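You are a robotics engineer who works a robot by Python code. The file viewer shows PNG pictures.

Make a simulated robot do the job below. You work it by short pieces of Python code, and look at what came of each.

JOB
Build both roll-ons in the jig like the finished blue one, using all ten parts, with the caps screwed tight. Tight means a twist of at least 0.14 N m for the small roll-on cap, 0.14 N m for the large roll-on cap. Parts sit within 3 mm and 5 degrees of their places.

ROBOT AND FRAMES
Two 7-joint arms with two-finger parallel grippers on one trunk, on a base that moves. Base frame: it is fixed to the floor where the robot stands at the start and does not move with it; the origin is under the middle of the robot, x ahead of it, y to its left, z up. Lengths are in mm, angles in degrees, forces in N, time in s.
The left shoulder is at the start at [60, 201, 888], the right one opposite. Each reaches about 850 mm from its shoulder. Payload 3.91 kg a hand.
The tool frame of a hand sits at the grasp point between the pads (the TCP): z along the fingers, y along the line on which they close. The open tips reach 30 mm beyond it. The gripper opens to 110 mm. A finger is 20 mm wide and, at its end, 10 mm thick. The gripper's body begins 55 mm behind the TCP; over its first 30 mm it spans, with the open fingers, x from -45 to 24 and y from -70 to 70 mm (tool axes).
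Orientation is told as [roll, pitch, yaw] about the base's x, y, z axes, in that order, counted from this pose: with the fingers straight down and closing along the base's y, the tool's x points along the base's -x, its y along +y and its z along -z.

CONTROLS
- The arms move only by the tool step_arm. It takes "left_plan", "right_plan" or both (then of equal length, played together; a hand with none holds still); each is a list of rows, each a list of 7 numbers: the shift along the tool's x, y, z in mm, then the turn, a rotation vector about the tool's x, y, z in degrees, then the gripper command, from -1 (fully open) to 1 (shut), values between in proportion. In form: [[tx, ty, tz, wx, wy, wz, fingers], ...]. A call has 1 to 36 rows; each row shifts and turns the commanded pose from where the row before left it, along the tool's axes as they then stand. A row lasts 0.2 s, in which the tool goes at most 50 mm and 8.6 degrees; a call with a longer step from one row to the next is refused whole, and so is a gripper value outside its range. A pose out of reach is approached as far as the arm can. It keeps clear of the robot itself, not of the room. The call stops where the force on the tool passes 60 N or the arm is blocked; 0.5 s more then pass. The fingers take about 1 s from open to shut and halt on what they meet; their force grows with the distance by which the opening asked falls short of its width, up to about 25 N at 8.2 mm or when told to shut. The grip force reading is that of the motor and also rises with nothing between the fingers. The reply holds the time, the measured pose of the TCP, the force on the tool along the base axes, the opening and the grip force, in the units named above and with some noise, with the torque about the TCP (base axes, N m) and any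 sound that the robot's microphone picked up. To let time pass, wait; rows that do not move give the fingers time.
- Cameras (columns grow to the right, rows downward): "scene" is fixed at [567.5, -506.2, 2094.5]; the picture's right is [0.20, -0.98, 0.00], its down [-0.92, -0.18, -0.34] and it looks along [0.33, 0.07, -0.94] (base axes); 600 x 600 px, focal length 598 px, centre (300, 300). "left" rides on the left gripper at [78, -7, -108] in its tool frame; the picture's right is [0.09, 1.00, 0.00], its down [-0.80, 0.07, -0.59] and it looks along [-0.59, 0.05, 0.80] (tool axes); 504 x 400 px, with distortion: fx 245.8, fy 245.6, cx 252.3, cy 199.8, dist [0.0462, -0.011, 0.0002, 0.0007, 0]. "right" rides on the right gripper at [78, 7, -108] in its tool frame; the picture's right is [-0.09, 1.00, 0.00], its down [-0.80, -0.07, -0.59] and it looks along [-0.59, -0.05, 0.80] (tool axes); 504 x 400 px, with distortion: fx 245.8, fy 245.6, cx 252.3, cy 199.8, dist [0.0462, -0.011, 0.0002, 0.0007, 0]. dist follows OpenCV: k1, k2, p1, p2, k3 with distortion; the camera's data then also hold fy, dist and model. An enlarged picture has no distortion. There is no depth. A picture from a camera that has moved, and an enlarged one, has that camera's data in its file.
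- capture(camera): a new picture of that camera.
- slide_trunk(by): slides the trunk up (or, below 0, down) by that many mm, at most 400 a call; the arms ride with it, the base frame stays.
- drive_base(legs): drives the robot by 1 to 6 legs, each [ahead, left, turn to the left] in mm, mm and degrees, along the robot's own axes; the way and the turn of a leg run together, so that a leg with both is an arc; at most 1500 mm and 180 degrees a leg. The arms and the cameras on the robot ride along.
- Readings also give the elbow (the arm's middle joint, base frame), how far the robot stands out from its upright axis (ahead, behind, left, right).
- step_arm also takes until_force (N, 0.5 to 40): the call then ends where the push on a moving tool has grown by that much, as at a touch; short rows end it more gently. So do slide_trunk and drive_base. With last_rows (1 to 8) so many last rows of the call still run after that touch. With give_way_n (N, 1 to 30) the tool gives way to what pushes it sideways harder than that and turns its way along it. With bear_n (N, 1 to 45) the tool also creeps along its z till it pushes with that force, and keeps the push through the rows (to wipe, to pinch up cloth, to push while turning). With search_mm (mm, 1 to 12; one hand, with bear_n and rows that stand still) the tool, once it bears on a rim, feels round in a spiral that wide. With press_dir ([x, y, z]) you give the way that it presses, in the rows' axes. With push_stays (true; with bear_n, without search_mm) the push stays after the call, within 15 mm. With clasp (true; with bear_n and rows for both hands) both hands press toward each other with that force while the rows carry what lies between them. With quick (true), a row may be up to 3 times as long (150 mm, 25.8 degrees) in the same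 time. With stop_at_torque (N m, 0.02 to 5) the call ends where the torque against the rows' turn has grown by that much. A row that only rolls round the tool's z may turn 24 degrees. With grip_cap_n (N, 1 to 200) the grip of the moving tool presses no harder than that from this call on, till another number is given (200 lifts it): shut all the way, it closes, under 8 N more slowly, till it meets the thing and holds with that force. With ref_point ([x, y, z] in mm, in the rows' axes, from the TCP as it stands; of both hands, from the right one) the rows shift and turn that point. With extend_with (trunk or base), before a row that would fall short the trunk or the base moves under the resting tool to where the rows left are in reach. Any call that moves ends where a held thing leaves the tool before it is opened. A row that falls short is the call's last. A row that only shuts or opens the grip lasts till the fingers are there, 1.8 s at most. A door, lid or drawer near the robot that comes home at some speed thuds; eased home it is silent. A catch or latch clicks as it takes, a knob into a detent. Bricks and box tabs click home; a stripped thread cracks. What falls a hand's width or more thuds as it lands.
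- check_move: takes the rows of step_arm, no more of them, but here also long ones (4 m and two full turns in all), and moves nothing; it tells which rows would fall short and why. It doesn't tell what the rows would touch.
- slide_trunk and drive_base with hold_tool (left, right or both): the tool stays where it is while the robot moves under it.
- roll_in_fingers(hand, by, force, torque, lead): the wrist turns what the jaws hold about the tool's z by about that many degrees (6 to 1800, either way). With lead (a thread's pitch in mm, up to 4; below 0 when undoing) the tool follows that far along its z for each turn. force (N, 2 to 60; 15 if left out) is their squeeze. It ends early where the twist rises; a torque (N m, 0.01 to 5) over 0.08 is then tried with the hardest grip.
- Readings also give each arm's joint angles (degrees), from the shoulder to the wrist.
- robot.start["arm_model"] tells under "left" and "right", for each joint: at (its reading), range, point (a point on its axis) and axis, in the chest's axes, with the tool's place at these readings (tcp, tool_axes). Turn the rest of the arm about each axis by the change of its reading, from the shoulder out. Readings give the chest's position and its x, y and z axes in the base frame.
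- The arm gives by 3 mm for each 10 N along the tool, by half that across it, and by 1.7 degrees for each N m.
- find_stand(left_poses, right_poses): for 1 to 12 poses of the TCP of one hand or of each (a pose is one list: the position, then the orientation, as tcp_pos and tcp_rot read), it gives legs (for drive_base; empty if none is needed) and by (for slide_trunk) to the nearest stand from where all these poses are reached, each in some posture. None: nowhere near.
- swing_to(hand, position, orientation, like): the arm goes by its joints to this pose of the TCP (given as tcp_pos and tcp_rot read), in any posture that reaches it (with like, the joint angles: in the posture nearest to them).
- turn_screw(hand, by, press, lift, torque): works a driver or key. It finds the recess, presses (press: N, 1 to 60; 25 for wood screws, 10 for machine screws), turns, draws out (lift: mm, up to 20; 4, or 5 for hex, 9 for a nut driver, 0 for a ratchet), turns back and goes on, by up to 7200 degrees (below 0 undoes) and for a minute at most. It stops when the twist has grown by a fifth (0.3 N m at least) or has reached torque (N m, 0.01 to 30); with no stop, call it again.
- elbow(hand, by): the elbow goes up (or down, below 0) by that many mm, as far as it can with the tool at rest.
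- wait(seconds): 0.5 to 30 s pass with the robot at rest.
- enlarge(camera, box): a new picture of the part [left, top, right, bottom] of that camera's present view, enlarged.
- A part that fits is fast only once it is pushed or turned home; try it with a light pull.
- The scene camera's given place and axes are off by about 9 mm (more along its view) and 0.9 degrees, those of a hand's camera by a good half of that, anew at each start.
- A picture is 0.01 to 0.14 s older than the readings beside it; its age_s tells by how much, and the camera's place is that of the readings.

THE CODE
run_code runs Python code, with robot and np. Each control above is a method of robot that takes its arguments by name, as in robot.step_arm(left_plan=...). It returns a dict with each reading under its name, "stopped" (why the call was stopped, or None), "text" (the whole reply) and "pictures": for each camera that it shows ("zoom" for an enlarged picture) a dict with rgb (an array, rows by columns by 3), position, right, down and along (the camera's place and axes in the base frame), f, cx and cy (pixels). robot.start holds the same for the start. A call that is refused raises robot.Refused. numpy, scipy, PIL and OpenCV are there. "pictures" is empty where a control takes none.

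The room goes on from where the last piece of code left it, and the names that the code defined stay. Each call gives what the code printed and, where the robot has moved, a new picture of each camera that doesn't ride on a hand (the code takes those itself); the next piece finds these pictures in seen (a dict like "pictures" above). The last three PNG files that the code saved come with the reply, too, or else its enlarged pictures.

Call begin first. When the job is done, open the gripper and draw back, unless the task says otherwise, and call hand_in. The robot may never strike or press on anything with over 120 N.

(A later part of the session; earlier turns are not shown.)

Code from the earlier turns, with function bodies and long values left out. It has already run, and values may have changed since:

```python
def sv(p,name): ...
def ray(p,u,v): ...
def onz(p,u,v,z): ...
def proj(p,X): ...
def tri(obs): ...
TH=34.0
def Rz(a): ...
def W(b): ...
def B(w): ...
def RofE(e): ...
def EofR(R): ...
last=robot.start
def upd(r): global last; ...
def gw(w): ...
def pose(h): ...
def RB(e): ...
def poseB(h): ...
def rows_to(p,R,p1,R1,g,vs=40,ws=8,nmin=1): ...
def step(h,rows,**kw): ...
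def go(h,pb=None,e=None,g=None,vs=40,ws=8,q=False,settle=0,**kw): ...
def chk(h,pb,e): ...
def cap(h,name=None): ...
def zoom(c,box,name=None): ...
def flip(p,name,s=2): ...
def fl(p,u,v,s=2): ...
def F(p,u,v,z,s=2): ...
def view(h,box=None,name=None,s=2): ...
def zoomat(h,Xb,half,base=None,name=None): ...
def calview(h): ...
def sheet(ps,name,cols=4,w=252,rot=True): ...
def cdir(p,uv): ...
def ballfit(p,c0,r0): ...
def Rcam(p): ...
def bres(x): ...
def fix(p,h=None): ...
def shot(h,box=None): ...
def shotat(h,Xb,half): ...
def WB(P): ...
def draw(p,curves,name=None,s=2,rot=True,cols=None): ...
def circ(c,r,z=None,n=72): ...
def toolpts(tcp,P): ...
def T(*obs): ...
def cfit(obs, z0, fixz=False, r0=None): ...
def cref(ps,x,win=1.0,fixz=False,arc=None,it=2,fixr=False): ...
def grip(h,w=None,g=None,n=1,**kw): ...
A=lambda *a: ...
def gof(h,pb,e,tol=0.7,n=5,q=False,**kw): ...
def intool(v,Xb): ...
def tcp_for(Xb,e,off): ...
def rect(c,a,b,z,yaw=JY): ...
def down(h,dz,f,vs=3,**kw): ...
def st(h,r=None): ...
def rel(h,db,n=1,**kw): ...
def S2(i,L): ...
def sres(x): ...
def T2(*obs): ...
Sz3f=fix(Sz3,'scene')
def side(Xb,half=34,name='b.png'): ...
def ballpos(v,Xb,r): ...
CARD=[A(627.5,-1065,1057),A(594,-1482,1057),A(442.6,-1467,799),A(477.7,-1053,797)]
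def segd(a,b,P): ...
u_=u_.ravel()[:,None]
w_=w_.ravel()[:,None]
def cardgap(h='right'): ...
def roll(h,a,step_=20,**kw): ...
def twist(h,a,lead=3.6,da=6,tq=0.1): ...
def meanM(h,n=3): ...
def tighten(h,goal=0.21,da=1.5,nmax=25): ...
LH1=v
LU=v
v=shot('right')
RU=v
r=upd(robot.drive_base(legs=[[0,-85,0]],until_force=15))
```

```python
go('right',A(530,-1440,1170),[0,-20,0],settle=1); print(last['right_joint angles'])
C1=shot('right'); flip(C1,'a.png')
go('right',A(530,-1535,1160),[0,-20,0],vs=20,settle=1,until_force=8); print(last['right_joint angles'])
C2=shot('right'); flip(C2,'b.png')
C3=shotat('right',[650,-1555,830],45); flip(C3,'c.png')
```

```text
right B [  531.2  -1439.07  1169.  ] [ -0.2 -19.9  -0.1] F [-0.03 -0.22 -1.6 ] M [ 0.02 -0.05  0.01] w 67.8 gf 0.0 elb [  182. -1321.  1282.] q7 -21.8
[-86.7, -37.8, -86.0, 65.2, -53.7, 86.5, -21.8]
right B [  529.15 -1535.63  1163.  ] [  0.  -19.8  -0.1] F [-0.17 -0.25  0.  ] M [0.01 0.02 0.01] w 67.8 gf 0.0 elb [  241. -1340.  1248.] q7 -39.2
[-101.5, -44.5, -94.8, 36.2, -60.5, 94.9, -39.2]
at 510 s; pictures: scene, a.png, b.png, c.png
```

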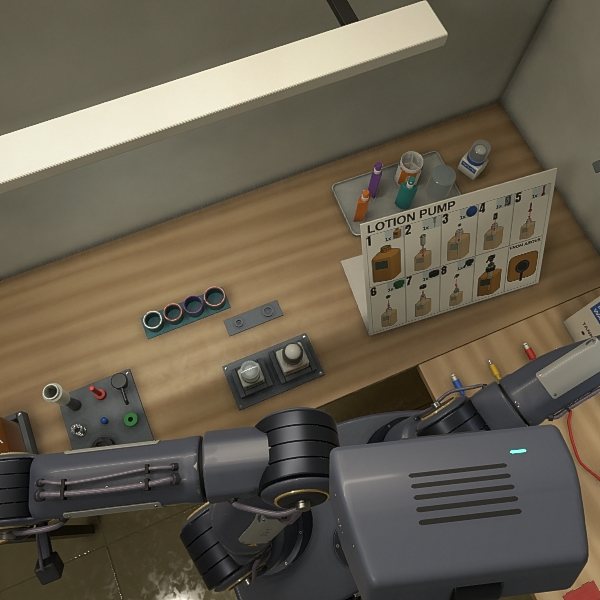

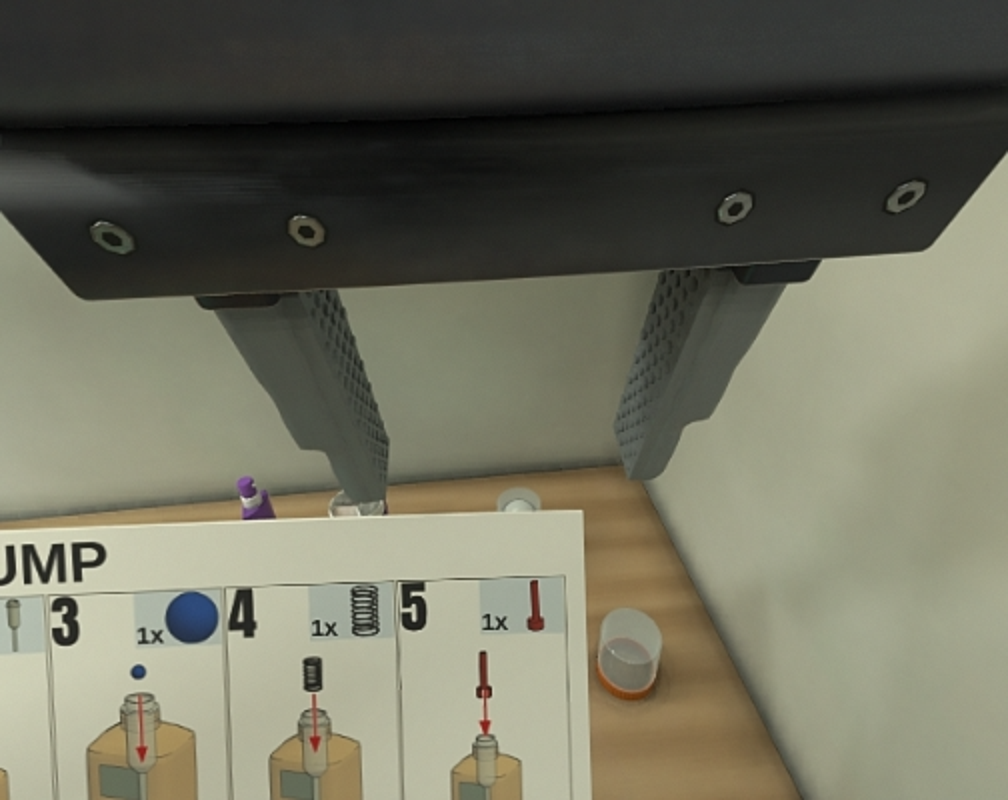

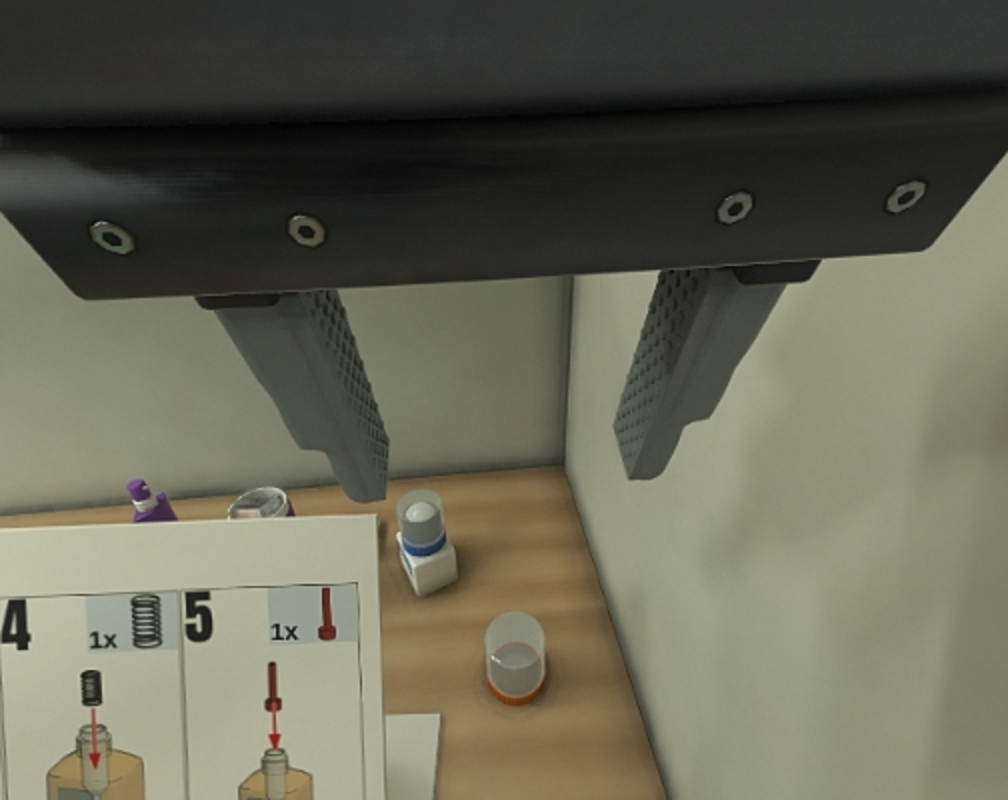

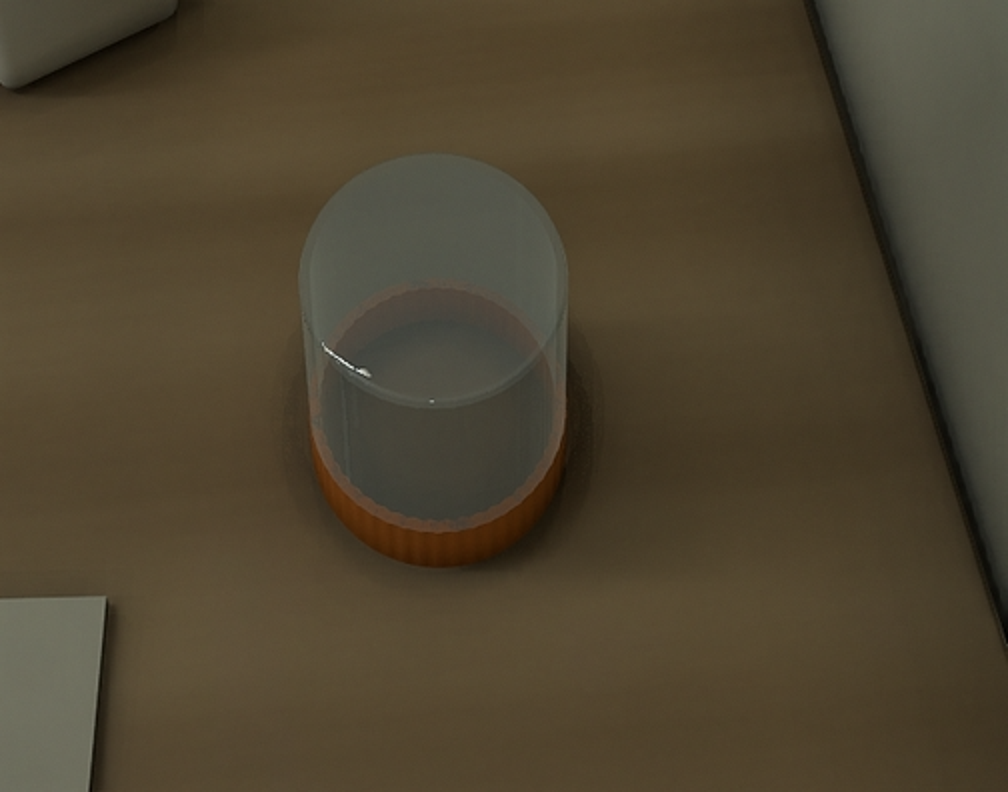

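```python
print('card corner',T((C1,582,511),(C2,378,514)),T2((Sz3f,567,44),fl(C2,378,514)),T2((Sz3f,567,44),fl(C1,582,511)))
print('plate corner',F(C3,106,597,799))
xb,e=cfit([(C3,[(310,410),(435,283),(566,410),(437,533)])],808,fixz=True); print('band',xb,e)
for z in (844,848,852): print(cfit([(C3,[(299,280),(434,153),(569,280),(436,408)])],z,fixz=True))
print('wall',F(C3,815,30,797),F(C3,1000,630,797),F(C2,566,466,797),F(C2,662,798,797))
print('sample corner',F(C3,10,88,797),F(C3,176,12,797))
r=upd(robot.elbow(hand='right',by=60)); st('right',r); print(last['right_joint angles'])
chk('right',[620,-1558,1130],[0,-45,0]); chk('right',[649,-1549,838],[0,-45,0])
```

```text
card corner (array([  598.01, -1479.11,  1058.13]), 0.25) (array([  593.39, -1480.07,  1062.04]), 0.7) (array([  591.61, -1477.46,  1064.53]), 0.2)
plate corner [  638.99 -1480.86   799.  ]
band [  663.28 -1544.23   808.      24.18] 0.15
(array([  666.47, -1544.64,   844.  ,    24.72]), 0.07)
(array([  663.94, -1544.47,   848.  ,    24.46]), 0.07)
(array([  661.42, -1544.3 ,   852.  ,    24.2 ]), 0.07)
wall [  745.55 -1638.69   797.  ] [  618.26 -1639.76   797.  ] [  928.45 -1640.69   797.  ] [  569.58 -1637.01   797.  ]
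sample corner [  750.47 -1456.78   797.  ] [  766.75 -1494.07   797.  ]
right B [  528.87 -1536.05  1163.2 ] [ -0.1 -19.8  -0.1] F [0.08 0.3  0.2 ] M [-0.02  0.02  0.  ] w 67.8 gf 0.2 elb [  260. -1301.  1301.] q7 -48.4
[-109.5, -34.3, -138.5, 36.2, -23.5, 86.6, -48.4]
every row is in reach
every row is in reach
at 512 s; pictures: scene
```

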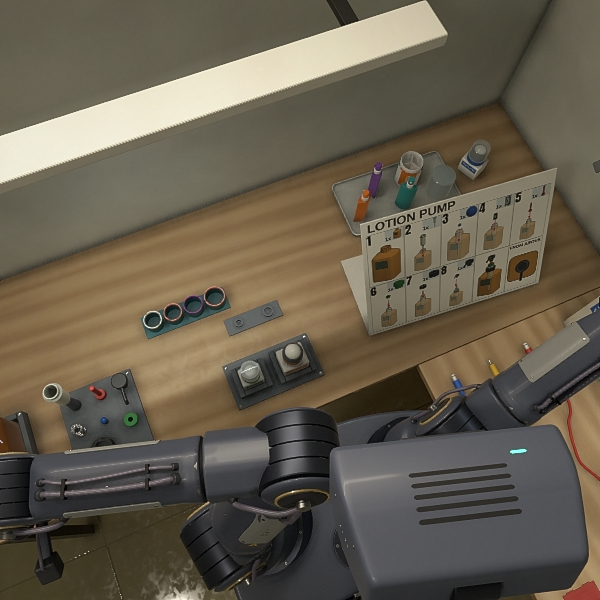

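```python
CARD[1]=A(596,-1480,1060)
CP=(CARD[0]*(1-u_)+CARD[1]*u_)*(1-w_)+(CARD[3]*(1-u_)+CARD[2]*u_)*w_
TANK=np.array([[x,y,z] for x in (245,290,340) for y in (-1473,-1520,-1570) for z in (850,920,1000)],float)
def gaps():
    p,R=pose('right'); wr=B(p-205*R[:,2]); el=B(last['right_elbow']); sh=B(np.array(last['chest position'])+np.array(last['chest axes']).T@[59,-201,0])
    Pt=(R.T@(WB(CP)-p).T).T; lo=A(-45,-55,-105); hi=A(24,55,-55); body=np.linalg.norm(np.maximum(np.maximum(lo-Pt,Pt-hi),0),axis=1).min()
    g=(segd(el,wr,CP).min(),segd(wr,B(p),CP).min(),body,min(segd(el,wr,TANK).min(),segd(sh,el,TANK).min()))
    print('  forearm-card %.0f link-card %.0f body-card %.0f arm-tank %.0f'%g,last['right_joint angles']); return g
go('right',A(615,-1559,1140),[0,-45,0],vs=15,ws=5,settle=1,until_force=8); gaps()
flip(shot('right'),'a.png')
for z in (1090,1040):
    r=go('right',A(615,-1559,z),[0,-45,0],vs=10,settle=1,until_force=4); g=gaps()
    if r['stopped'] or g[0]<60 or g[2]<12 or g[3]<65: break
flip(shot('right'),'b.png')
```

```text
right B [  615.44 -1559.7   1137.5 ] [  0.2 -45.4   0.1] F [ 0.25 -0.17  0.2 ] M [-0.02  0.01  0.02] w 67.8 gf 0.1 elb [  251. -1338.  1246.] q7 -51.0
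  forearm-card 267 link-card 113 body-card 109 arm-tank 264 [-104.1, -45.6, -118.3, 36.2, -23.4, 66.5, -51.0]
right B [  615.98 -1557.29  1090.9 ] [  0.5 -44.7  -0.3] F [0.56 0.47 0.  ] M [-0.02  0.01  0.01] w 67.8 gf 0.0 elb [  240. -1345.  1229.] q7 -51.8
  forearm-card 230 link-card 86 body-card 68 arm-tank 235 [-100.9, -48.0, -117.7, 42.7, -24.1, 60.5, -51.8]
right B [  613.12 -1558.86  1040.1 ] [ -0.2 -45.    0.4] F [-0.91  0.62 -1.4 ] M [-0.03 -0.02  0.02] w 67.8 gf 0.1 elb [  230. -1353.  1206.] q7 -53.8
  forearm-card 196 link-card 79 body-card 38 arm-tank 196 [-98.4, -51.6, -117.3, 47.4, -25.3, 54.3, -53.8]
at 521 s; pictures: scene, a.png, b.png
```

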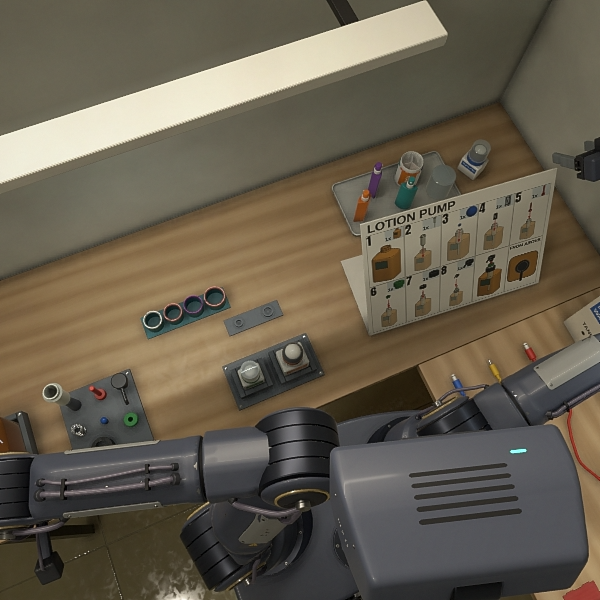

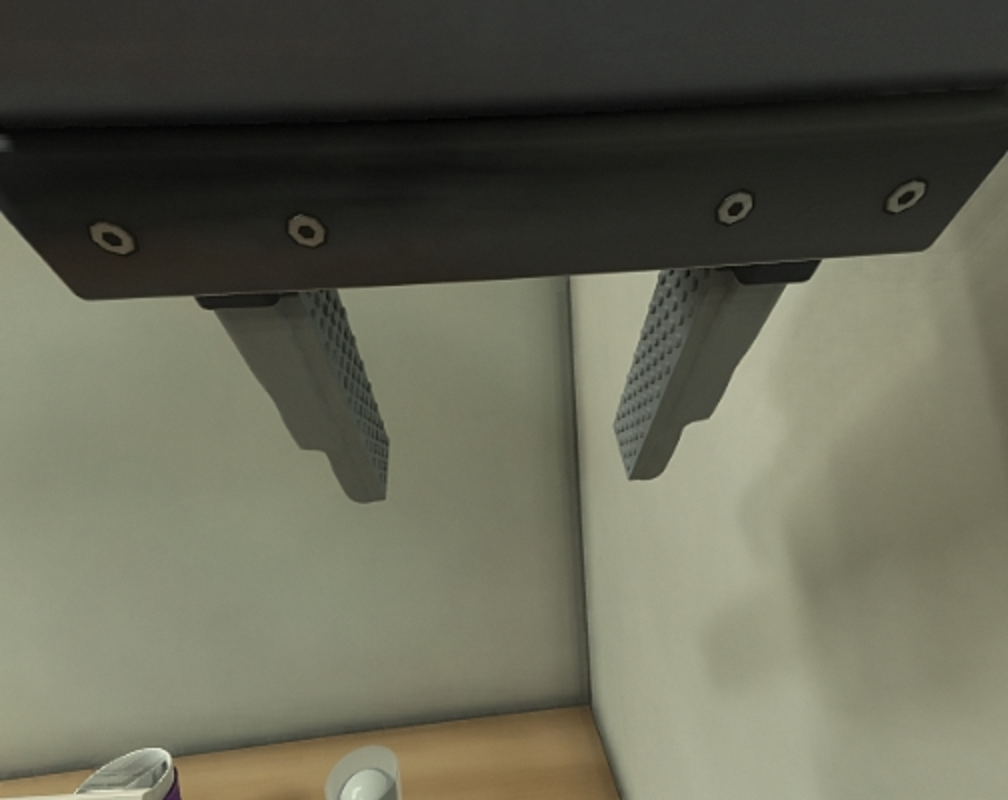

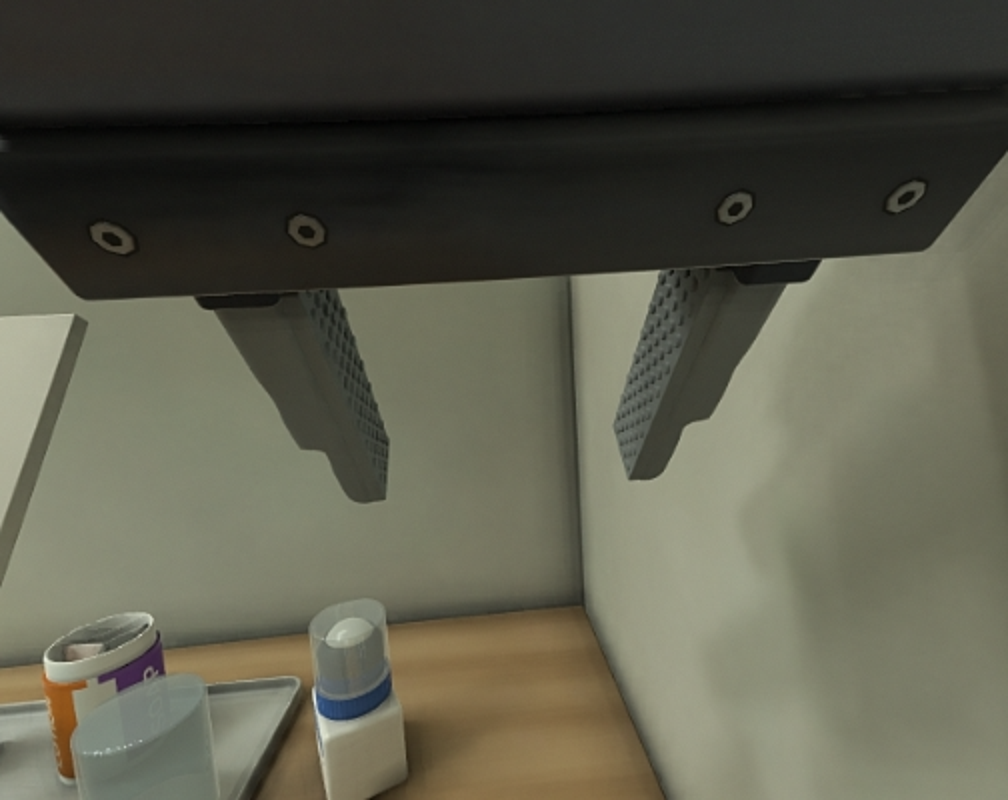

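```python
for z in (1000,960,920,890):
    r=go('right',A(613,-1559,z),[0,-45,0],vs=10,settle=1,until_force=4); g=gaps()
    if r['stopped'] or g[0]<60 or g[2]<12 or g[3]<70: break
v=shot('right'); draw(v,[circ(xb,xb[3]),circ(xb,xb[3],849)],'a.png')
K1=shotat('right',[663,-1544,825],65); flip(K1,'b.png')
SM=shotat('right',[776,-1465,865],40); flip(SM,'c.png')
```

```text
right B [  614.58 -1560.45  1001.3 ] [ -0.2 -45.1  -0.2] F [0.5  0.39 0.9 ] M [ 0.02  0.01 -0.01] w 67.8 gf 0.0 elb [  230. -1362.  1193.] q7 -54.8
  forearm-card 172 link-card 81 body-card 25 arm-tank 168 [-97.6, -54.9, -117.6, 49.4, -26.6, 50.1, -54.8]
right B [  612.73 -1559.08   960.  ] [  0.  -45.    0.3] F [0.31 0.28 0.8 ] M [-0.02  0.01  0.01] w 67.8 gf 0.0 elb [  226. -1367.  1171.] q7 -57.1
  forearm-card 156 link-card 82 body-card 25 arm-tank 135 [-96.7, -58.9, -117.5, 50.6, -27.7, 47.1, -57.1]
right B [  613.79 -1558.22   918.3 ] [  0.  -45.    0.3] F [ 0.17  0.61 -0.3 ] M [-0.01  0.01 -0.02] w 67.8 gf 0.0 elb [  232. -1369.  1141.] q7 -59.1
  forearm-card 138 link-card 82 body-card 25 arm-tank 101 [-97.1, -63.2, -117.8, 49.8, -29.0, 44.6, -59.1]
right B [  613.31 -1558.75   889.8 ] [  0.  -44.9  -0.4] F [ 0.19  0.11 -0.2 ] M [-0.03 -0.01  0.02] w 67.8 gf 0.1 elb [  235. -1370.  1124.] q7 -60.4
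  forearm-card 127 link-card 83 body-card 28 arm-tank 79 [-97.3, -66.3, -118.1, 48.8, -29.9, 42.9, -60.4]
at 529 s; pictures: scene, a.png, b.png, c.png
```

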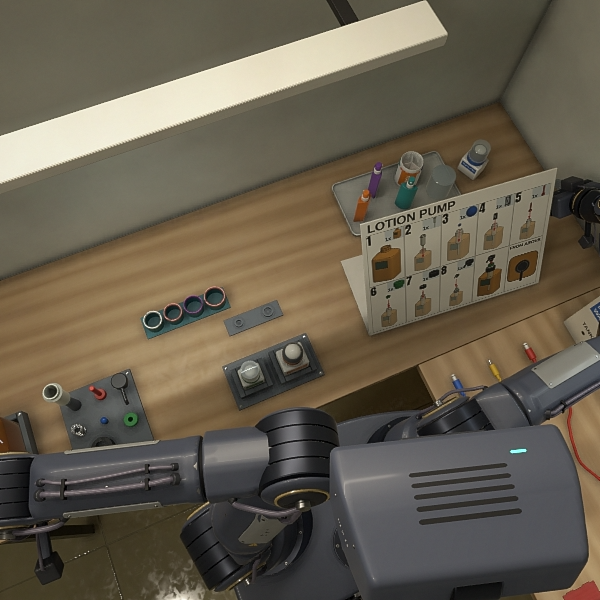

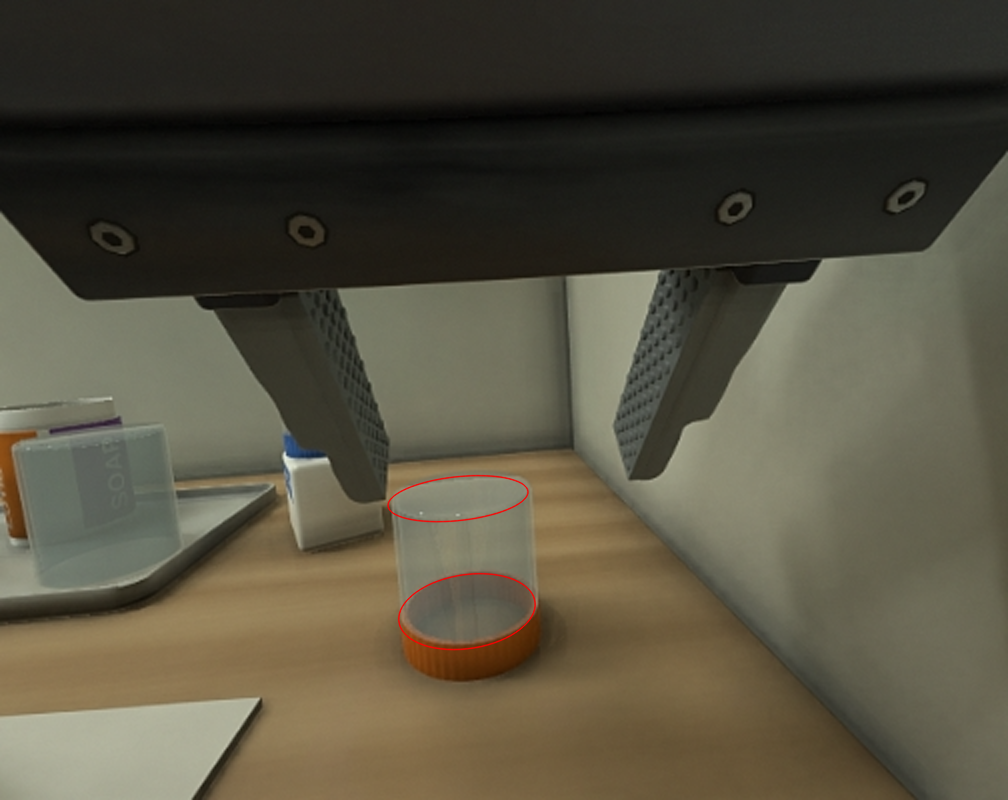

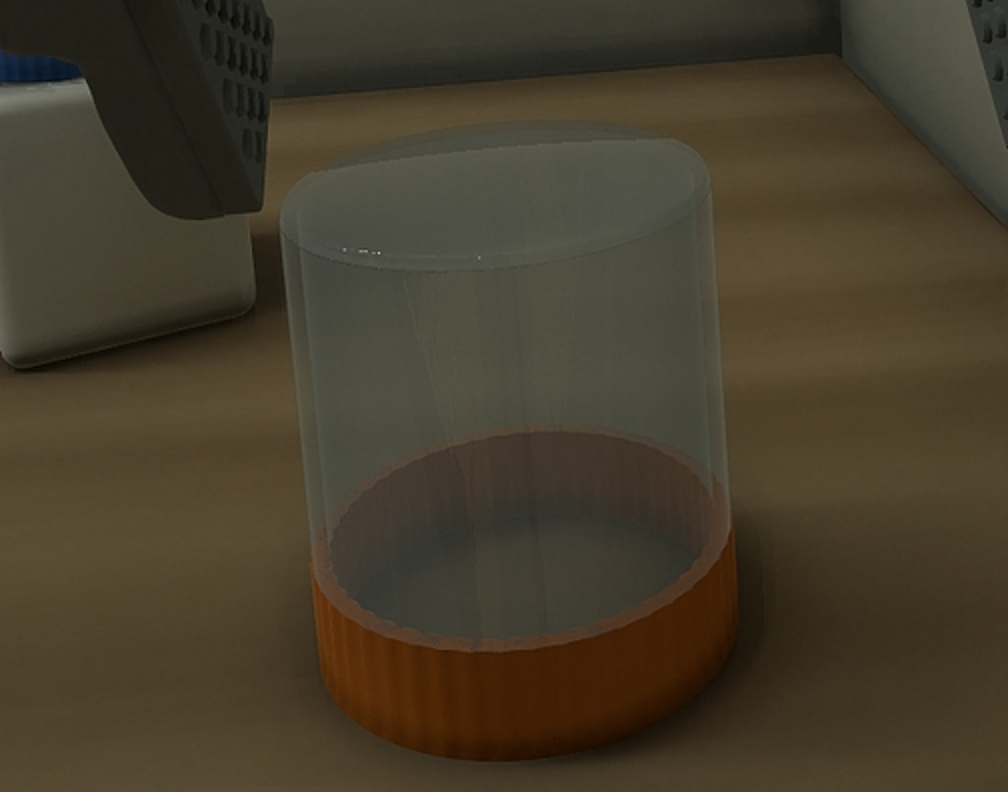

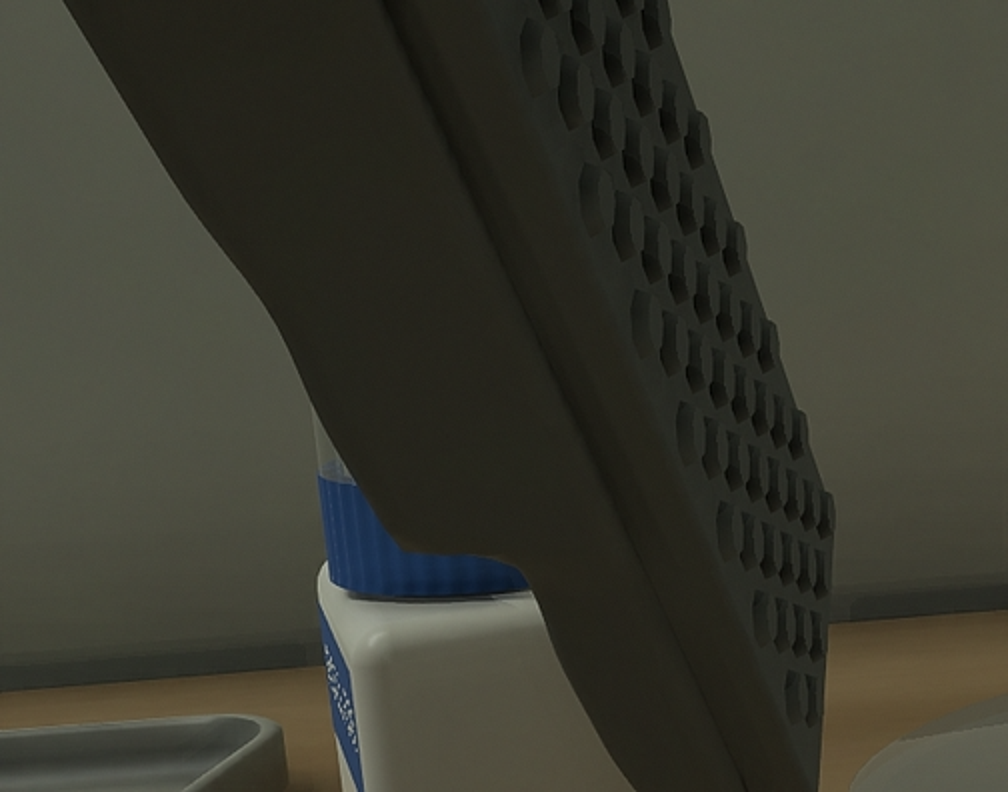

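```python
def ony(p,u,v,y):
    o,d=ray(*fl(p,u,v)); o=B(o);d=B(d); return o+d*(y-o[1])/d[1]
print('tank top',ony(LH1,528,443,-1474),ony(LH1,571,445,-1474),'base',ony(LH1,527,529,-1474),'lid',ony(LH1,540,434,-1520))
xk,e=cfit([(C3,[(310,410),(435,283),(566,410),(437,533)]),(K1,[(312,570),(545,426),(733,520),(490,651)])],808); print('band',xk,e)
print(cfit([(K1,[(312,570),(545,426),(733,520),(490,651)])],808,r0=24.2))
print('top',cfit([(C3,[(299,280),(434,153),(569,280),(436,408)]),(K1,[(280,215),(540,120),(710,175),(440,271)])],849))
r=upd(robot.elbow(hand='right',by=30)); st('right',r); gaps()
```

```text
tank top [  340.69 -1474.     990.14] [  245.51 -1474.     991.93] base [  329.49 -1474.     806.35] lid [  306.07 -1520.    1009.15]
band [  661.98 -1544.71   810.36    24.1 ] 0.75
(array([  662.32, -1545.29,   810.14,    24.2 ]), 0.15)
top (array([  661.79, -1544.86,   851.24,    24.7 ]), 1.91)
right B [  613.03 -1559.16   889.7 ] [ -0.  -44.9  -0.3] F [ 0.75 -0.14  0.3 ] M [ 0.02 -0.01  0.02] w 67.8 gf 0.0 elb [  251. -1366.  1151.] q7 -69.2
  forearm-card 127 link-card 84 body-card 28 arm-tank 92 [-101.0, -62.0, -132.8, 48.6, -10.6, 40.7, -69.2]
at 530 s; pictures: scene
```

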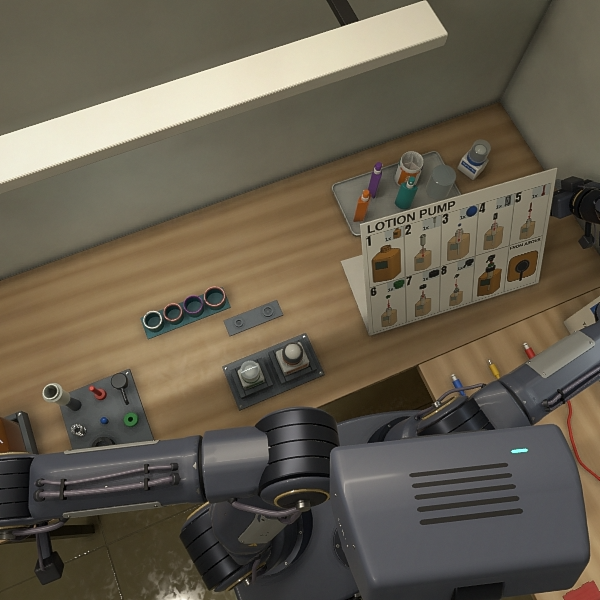

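```python
eK=[0,-43,2.5]; zt_=B(RB(eK)[:,2]); yt_=B(RB(eK)[:,1])
tg=A(662.2,-1545,833)-18*zt_+1.8*yt_; print(tg)
r=go('right',A(624,-1548,886),eK,vs=5,settle=1,until_force=4); g=gaps()
if not r['stopped']:
    r=go('right',tg-18*zt_+[0,0,6],eK,vs=5,settle=1,until_force=3); g=gaps()
v=shot('right'); draw(v,[circ(xk,xk[3]),circ(xk,xk[3],852)],'a.png');
```

```text
[  649.86 -1543.74   846.16]
right B [  624.88 -1548.94   886.7 ] [ -0.3 -43.2   2.5] F [-0.19  0.25  0.2 ] M [-0.01  0.03  0.01] w 67.8 gf 0.0 elb [  257. -1363.  1143.] q7 -66.4
  forearm-card 114 link-card 76 body-card 23 arm-tank 94 [-102.0, -62.8, -129.6, 47.6, -17.3, 43.5, -66.4]
right B [  635.82 -1541.48   864.4 ] [ -0.  -43.    2.5] F [-1.22 -0.74  0.2 ] M [ 0.   -0.01  0.04] w 67.8 gf 0.0 elb [  266. -1363.  1126.] q7 -66.5
  forearm-card 95 link-card 70 body-card 29 arm-tank 83 [-103.8, -65.7, -130.1, 45.9, -18.3, 42.2, -66.5]
at 533 s; pictures: scene, a.png
```

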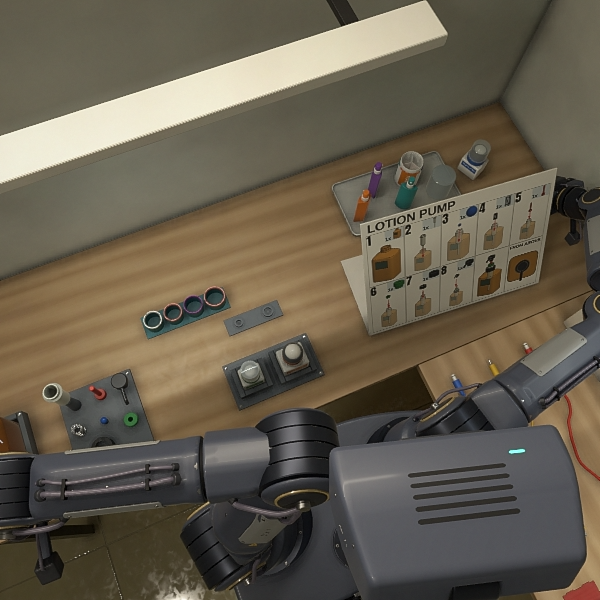

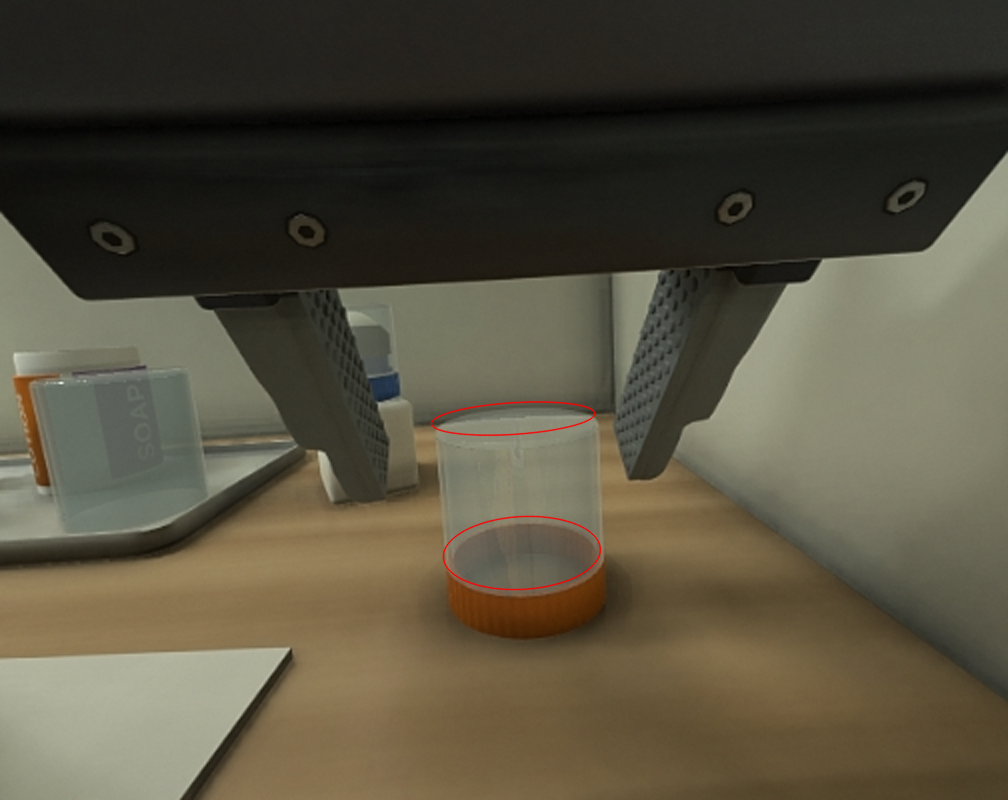

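```python
r=go('right',tg+[0,-1.2,-1.5],eK,vs=4,settle=1,until_force=3); g=gaps()
flip(shot('right'),'a.png')
if not r['stopped']:
    grip('right',g=1,grip_cap_n=200); grip('right',g=1,n=2); gK=poseB('right')
    K2=shot('right'); flip(K2,'b.png')
```

```text
right B [  649.88 -1546.02   844.8 ] [  0.2 -43.1   2.5] F [-0.03 -0.58 -0.9 ] M [ 0.01  0.01 -0.01] w 67.8 gf 0.1 elb [  284. -1359.  1104.] q7 -67.7
  forearm-card 86 link-card 76 body-card 51 arm-tank 76 [-106.9, -69.9, -130.2, 39.1, -19.1, 44.0, -67.7]
right B [  649.27 -1546.21   844.6 ] [  0.4 -42.8   2.3] F [-1.17 -0.3  -0.5 ] M [-0.02 -0.02 -0.01] w 47.6 gf 24.9 elb [  288. -1362.  1103.] q7 -67.5
right B [  649.35 -1546.27   844.7 ] [  0.4 -42.8   2.3] F [-0.14  0.33  0.2 ] M [0.   0.   0.02] w 47.6 gf 24.5 elb [  288. -1362.  1103.] q7 -67.5
at 537 s; pictures: scene, a.png, b.png
```

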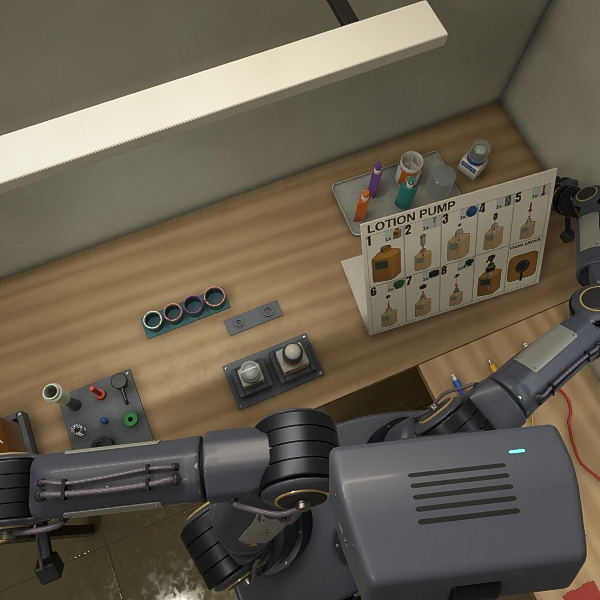

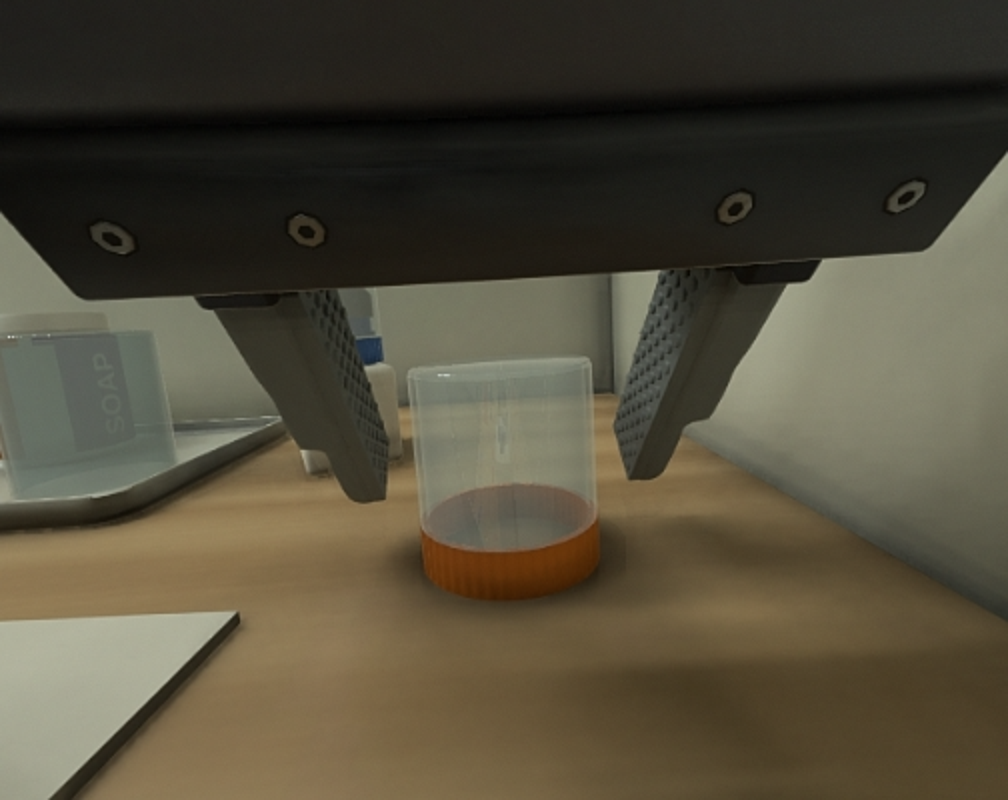

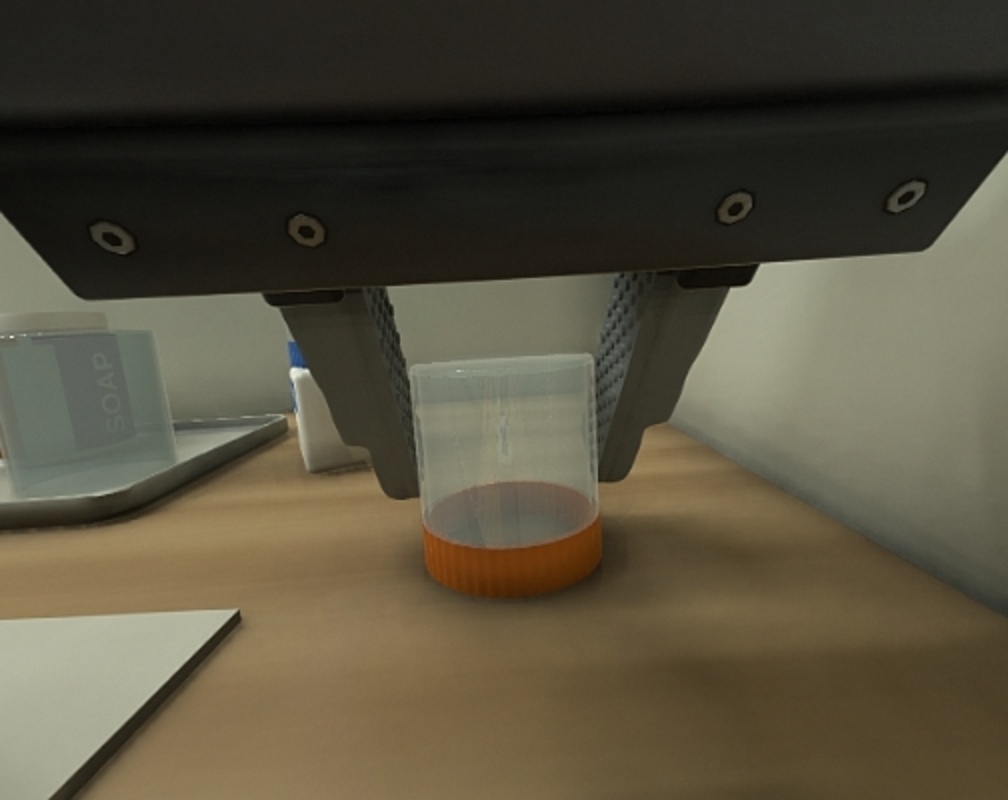

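```python
eK2=[0.4,-42.8,0]
path=[A(645,-1548,860),A(615,-1559,895),A(613,-1559,950),A(613,-1559,1010),A(613,-1559,1080),A(605,-1555,1165)]
for P in path:
    r=go('right',P,eK2,vs=10,settle=1,until_force=4); g=gaps()
    if r['stopped'] or g[0]<60 or g[2]<12 or g[3]<62 or last['right_grip_width']<44: break
flip(shot('right'),'a.png')
```

```text
right B [  643.82 -1548.21   861.5 ] [  0.4 -43.    0.2] F [-0.   -0.36  0.3 ] M [ 0.02 -0.02  0.01] w 47.6 gf 25.1 elb [  274. -1364.  1121.] q7 -64.3
  forearm-card 92 link-card 74 body-card 39 arm-tank 84 [-105.6, -67.1, -130.5, 42.8, -19.2, 42.1, -64.3]
right B [  617.08 -1559.6    892.8 ] [  0.6 -43.   -0.2] F [-0.55  0.25  0.  ] M [ 0.01 -0.03 -0.02] w 47.6 gf 24.9 elb [  250. -1363.  1142.] q7 -63.7
  forearm-card 126 link-card 85 body-card 30 arm-tank 94 [-101.2, -62.5, -128.7, 47.1, -18.7, 43.7, -63.7]
right B [  613.21 -1557.47   951.5 ] [  0.  -42.7  -0. ] F [-0.45 -0.3  -0.2 ] M [0.04 0.01 0.02] w 47.6 gf 24.6 elb [  241. -1359.  1180.] q7 -59.8
  forearm-card 149 link-card 80 body-card 23 arm-tank 139 [-100.2, -56.0, -127.5, 49.6, -18.9, 46.7, -59.8]
right B [  611.73 -1559.85  1009.6 ] [  0.4 -42.6  -0. ] F [ 0.61 -0.89  0.2 ] M [ 0.01  0.   -0.02] w 47.6 gf 25.3 elb [  244. -1351.  1210.] q7 -56.9
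  forearm-card 178 link-card 81 body-card 26 arm-tank 185 [-100.8, -51.4, -125.9, 47.4, -19.0, 52.7, -56.9]
right B [  612.62 -1558.16  1079.9 ] [  0.2 -42.8   0. ] F [-0.28  0.31  0.  ] M [ 0.01  0.02 -0.02] w 47.6 gf 25.1 elb [  250. -1341.  1231.] q7 -53.3
  forearm-card 224 link-card 82 body-card 63 arm-tank 233 [-103.1, -46.8, -124.5, 42.0, -19.7, 60.7, -53.3]
right B [  605.92 -1556.66  1165.8 ] [  0.9 -43.   -0.1] F [-0.16  0.47 -0.9 ] M [-0.01 -0.02  0.03] w 47.6 gf 25.1 elb [  264. -1326.  1259.] q7 -50.7
  forearm-card 297 link-card 131 body-card 140 arm-tank 287 [-107.6, -43.0, -123.0, 30.7, -21.1, 73.6, -50.7]
at 553 s; pictures: scene, a.png
```

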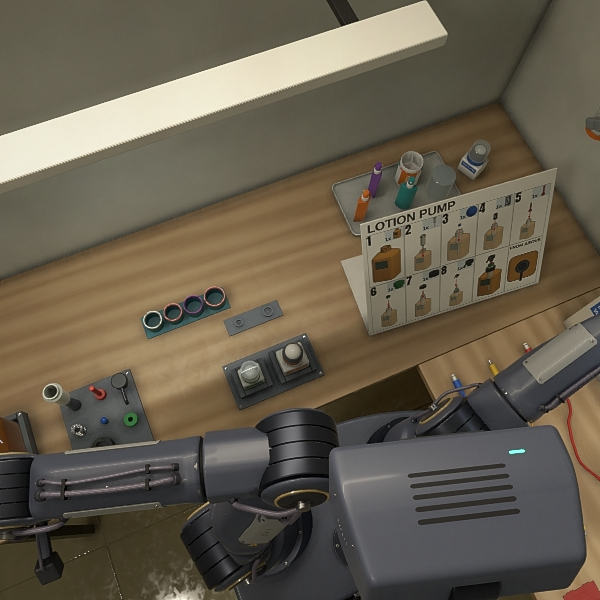

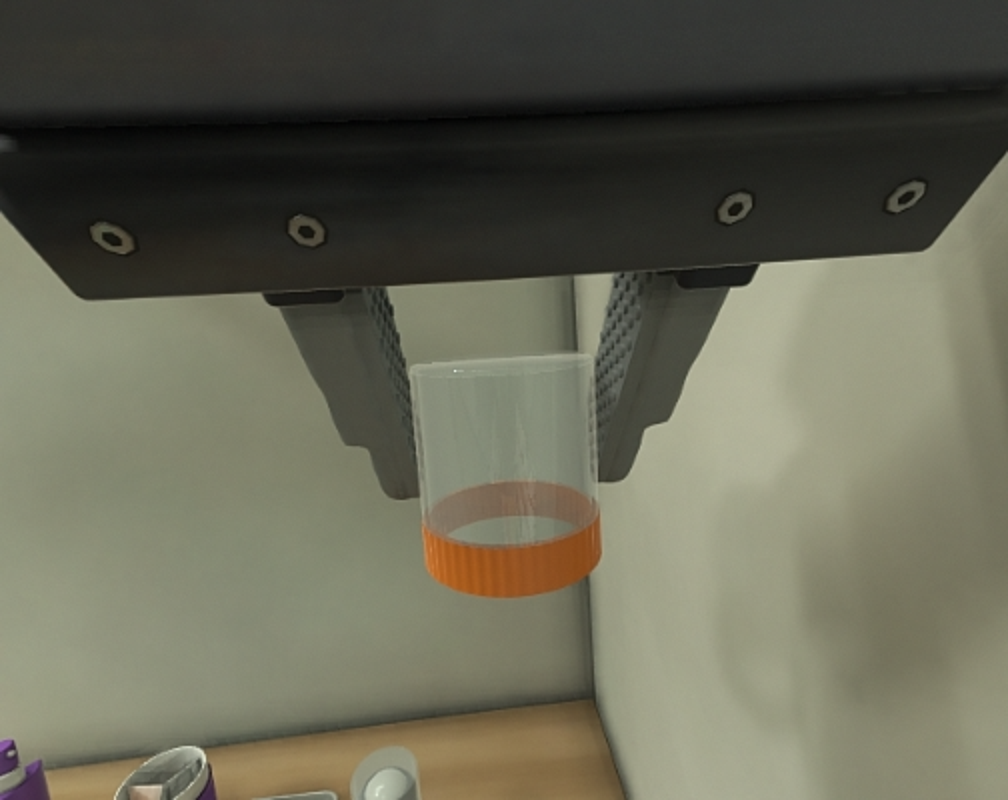

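```python
go('right',A(570,-1240,1185),eK2,vs=25,settle=1); print(last['right_joint angles'])
r=upd(robot.drive_base(legs=[[-5,90,0]],until_force=15)); st('right',r); st('left'); print(B([*last['robot x, y, heading'][:2],0]),last['robot x, y, heading'])
try:
    r=upd(robot.swing_to(hand='left',position=[float(a) for a in W([400,-400,1200])],orientation=[0,0,TH-20],like=[0,10,10,90,-10,90,-20])); st('left',r); print(last['left_joint angles'])
except robot.Refused as ex: print(ex)
```

```text
right B [  569.91 -1239.86  1185.3 ] [  0.1 -42.6   0.3] F [ 0.86  0.02 -0.6 ] M [ 0.    0.02 -0.01] w 47.6 gf 24.8 elb [  220. -1035.  1440.] q7 -68.1
[-78.1, 20.7, -122.2, 106.4, 45.1, 46.0, -68.1]
right B [  564.85 -1149.72  1184.7 ] [ -0.  -42.6   0.5] F [-0.42 -0.08 -0.9 ] M [-0.    0.01 -0.04] w 47.6 gf 25.0 elb [ 215. -945. 1440.] q7 -68.0
left B [ 326.7  -372.59 1194.1 ] [  0.5   0.1 -10.2] F [-0.41  0.28 -0.5 ] M [0.01 0.04 0.01] w 110.1 gf 0.0 elb [ 237. -674. 1411.] q7 -84.0
[ 127.77 -744.06    0.  ] [522.0, -545.4, 33.8]
left B [ 400.25 -400.72 1199.9 ] [  0.    0.1 -19.7] F [ 0.2   1.19 -0.2 ] M [-0.04  0.01  0.  ] w 110.1 gf 0.1 elb [  93. -448. 1411.] q7 -29.0
[10.6, -17.3, 1.5, 105.4, -19.3, 88.8, -29.0]
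at 562 s; pictures: scene
```

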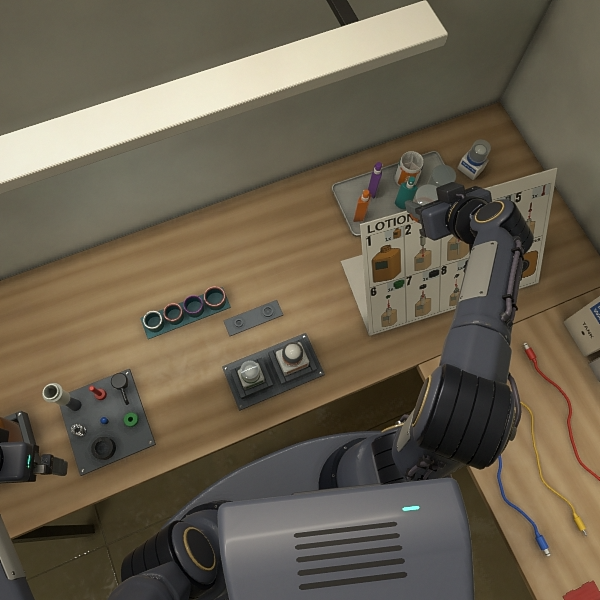

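```python
go('right',A(640,-1000,1185),eK2,vs=25,settle=1); print(last['right_joint angles'])
go('right',A(700,-900,1175),eK2,vs=25,settle=1); print(last['right_joint angles'])
r=upd(robot.slide_trunk(by=-65)); st('right',r); print(last['trunk travel left (down, up)'],last['right_joint angles'])
```

```text
right B [ 641.83 -999.84 1183.8 ] [  0.5 -42.7  -0.1] F [ 0.22 -0.03 -0.1 ] M [ 0.01 -0.03  0.01] w 47.6 gf 24.9 elb [ 239. -856. 1425.] q7 -48.5
[-75.6, 36.4, -100.9, 105.9, 50.8, 39.1, -48.5]
right B [ 699.52 -901.61 1176.4 ] [  0.2 -43.1   0. ] F [-0.33  0.22 -0.9 ] M [-0.02  0.    0.05] w 47.6 gf 25.0 elb [ 276. -790. 1386.] q7 -35.6
[-71.0, 51.0, -91.0, 96.5, 56.7, 40.4, -35.6]
right B [ 698.45 -900.16 1110.9 ] [  0.1 -43.    0.1] F [-0.5  -0.03 -1.2 ] M [0.02 0.01 0.  ] w 47.6 gf 25.1 elb [ 274. -786. 1321.] q7 -35.2
[-482.0, 108.0] [-71.1, 50.8, -90.9, 96.3, 56.1, 40.4, -35.2]
at 568 s; pictures: scene
```

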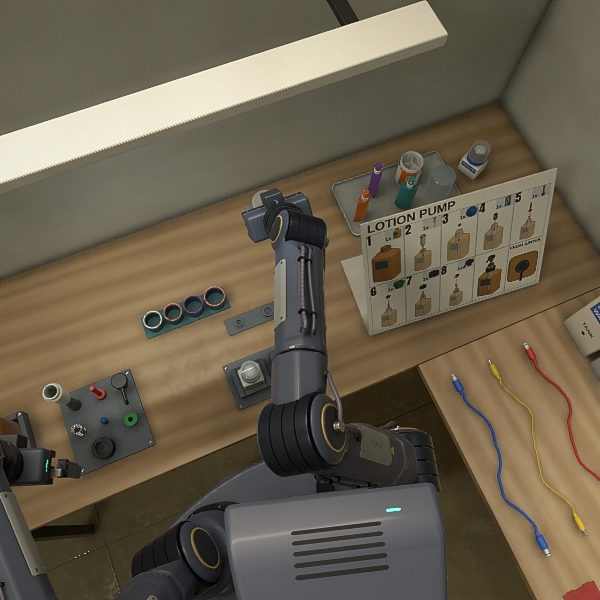

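```python
r=upd(robot.elbow(hand='right',by=80)); st('right',r); print(last['right_joint angles'])
chk('right',[745,-890,850],eK2)
go('right',A(745,-890,980),eK2,vs=25,settle=1); gaps()
```

```text
right B [ 698.47 -900.66 1110.5 ] [  0.1 -43.    0.1] F [ 0.14  0.39 -0.3 ] M [ 0.02 -0.03  0.03] w 47.6 gf 24.7 elb [ 264. -865. 1358.] q7 -13.4
   >> ['right hand out of reach, approached as far as the arm can: row 1']
[-68.2, 35.8, -73.8, 96.4, 24.6, 29.5, -13.4]
every row is in reach
right B [ 746.23 -890.29  981.3 ] [  0.9 -42.7  -0.2] F [-0.58  0.75 -0.4 ] M [0.01 0.01 0.  ] w 47.6 gf 24.9 elb [ 357. -875. 1321.] q7 -20.7
  forearm-card 189 link-card 177 body-card 123 arm-tank 532 [-44.4, 44.0, -48.2, 97.3, 32.4, 10.5, -20.7]
at 571 s; pictures: scene
```

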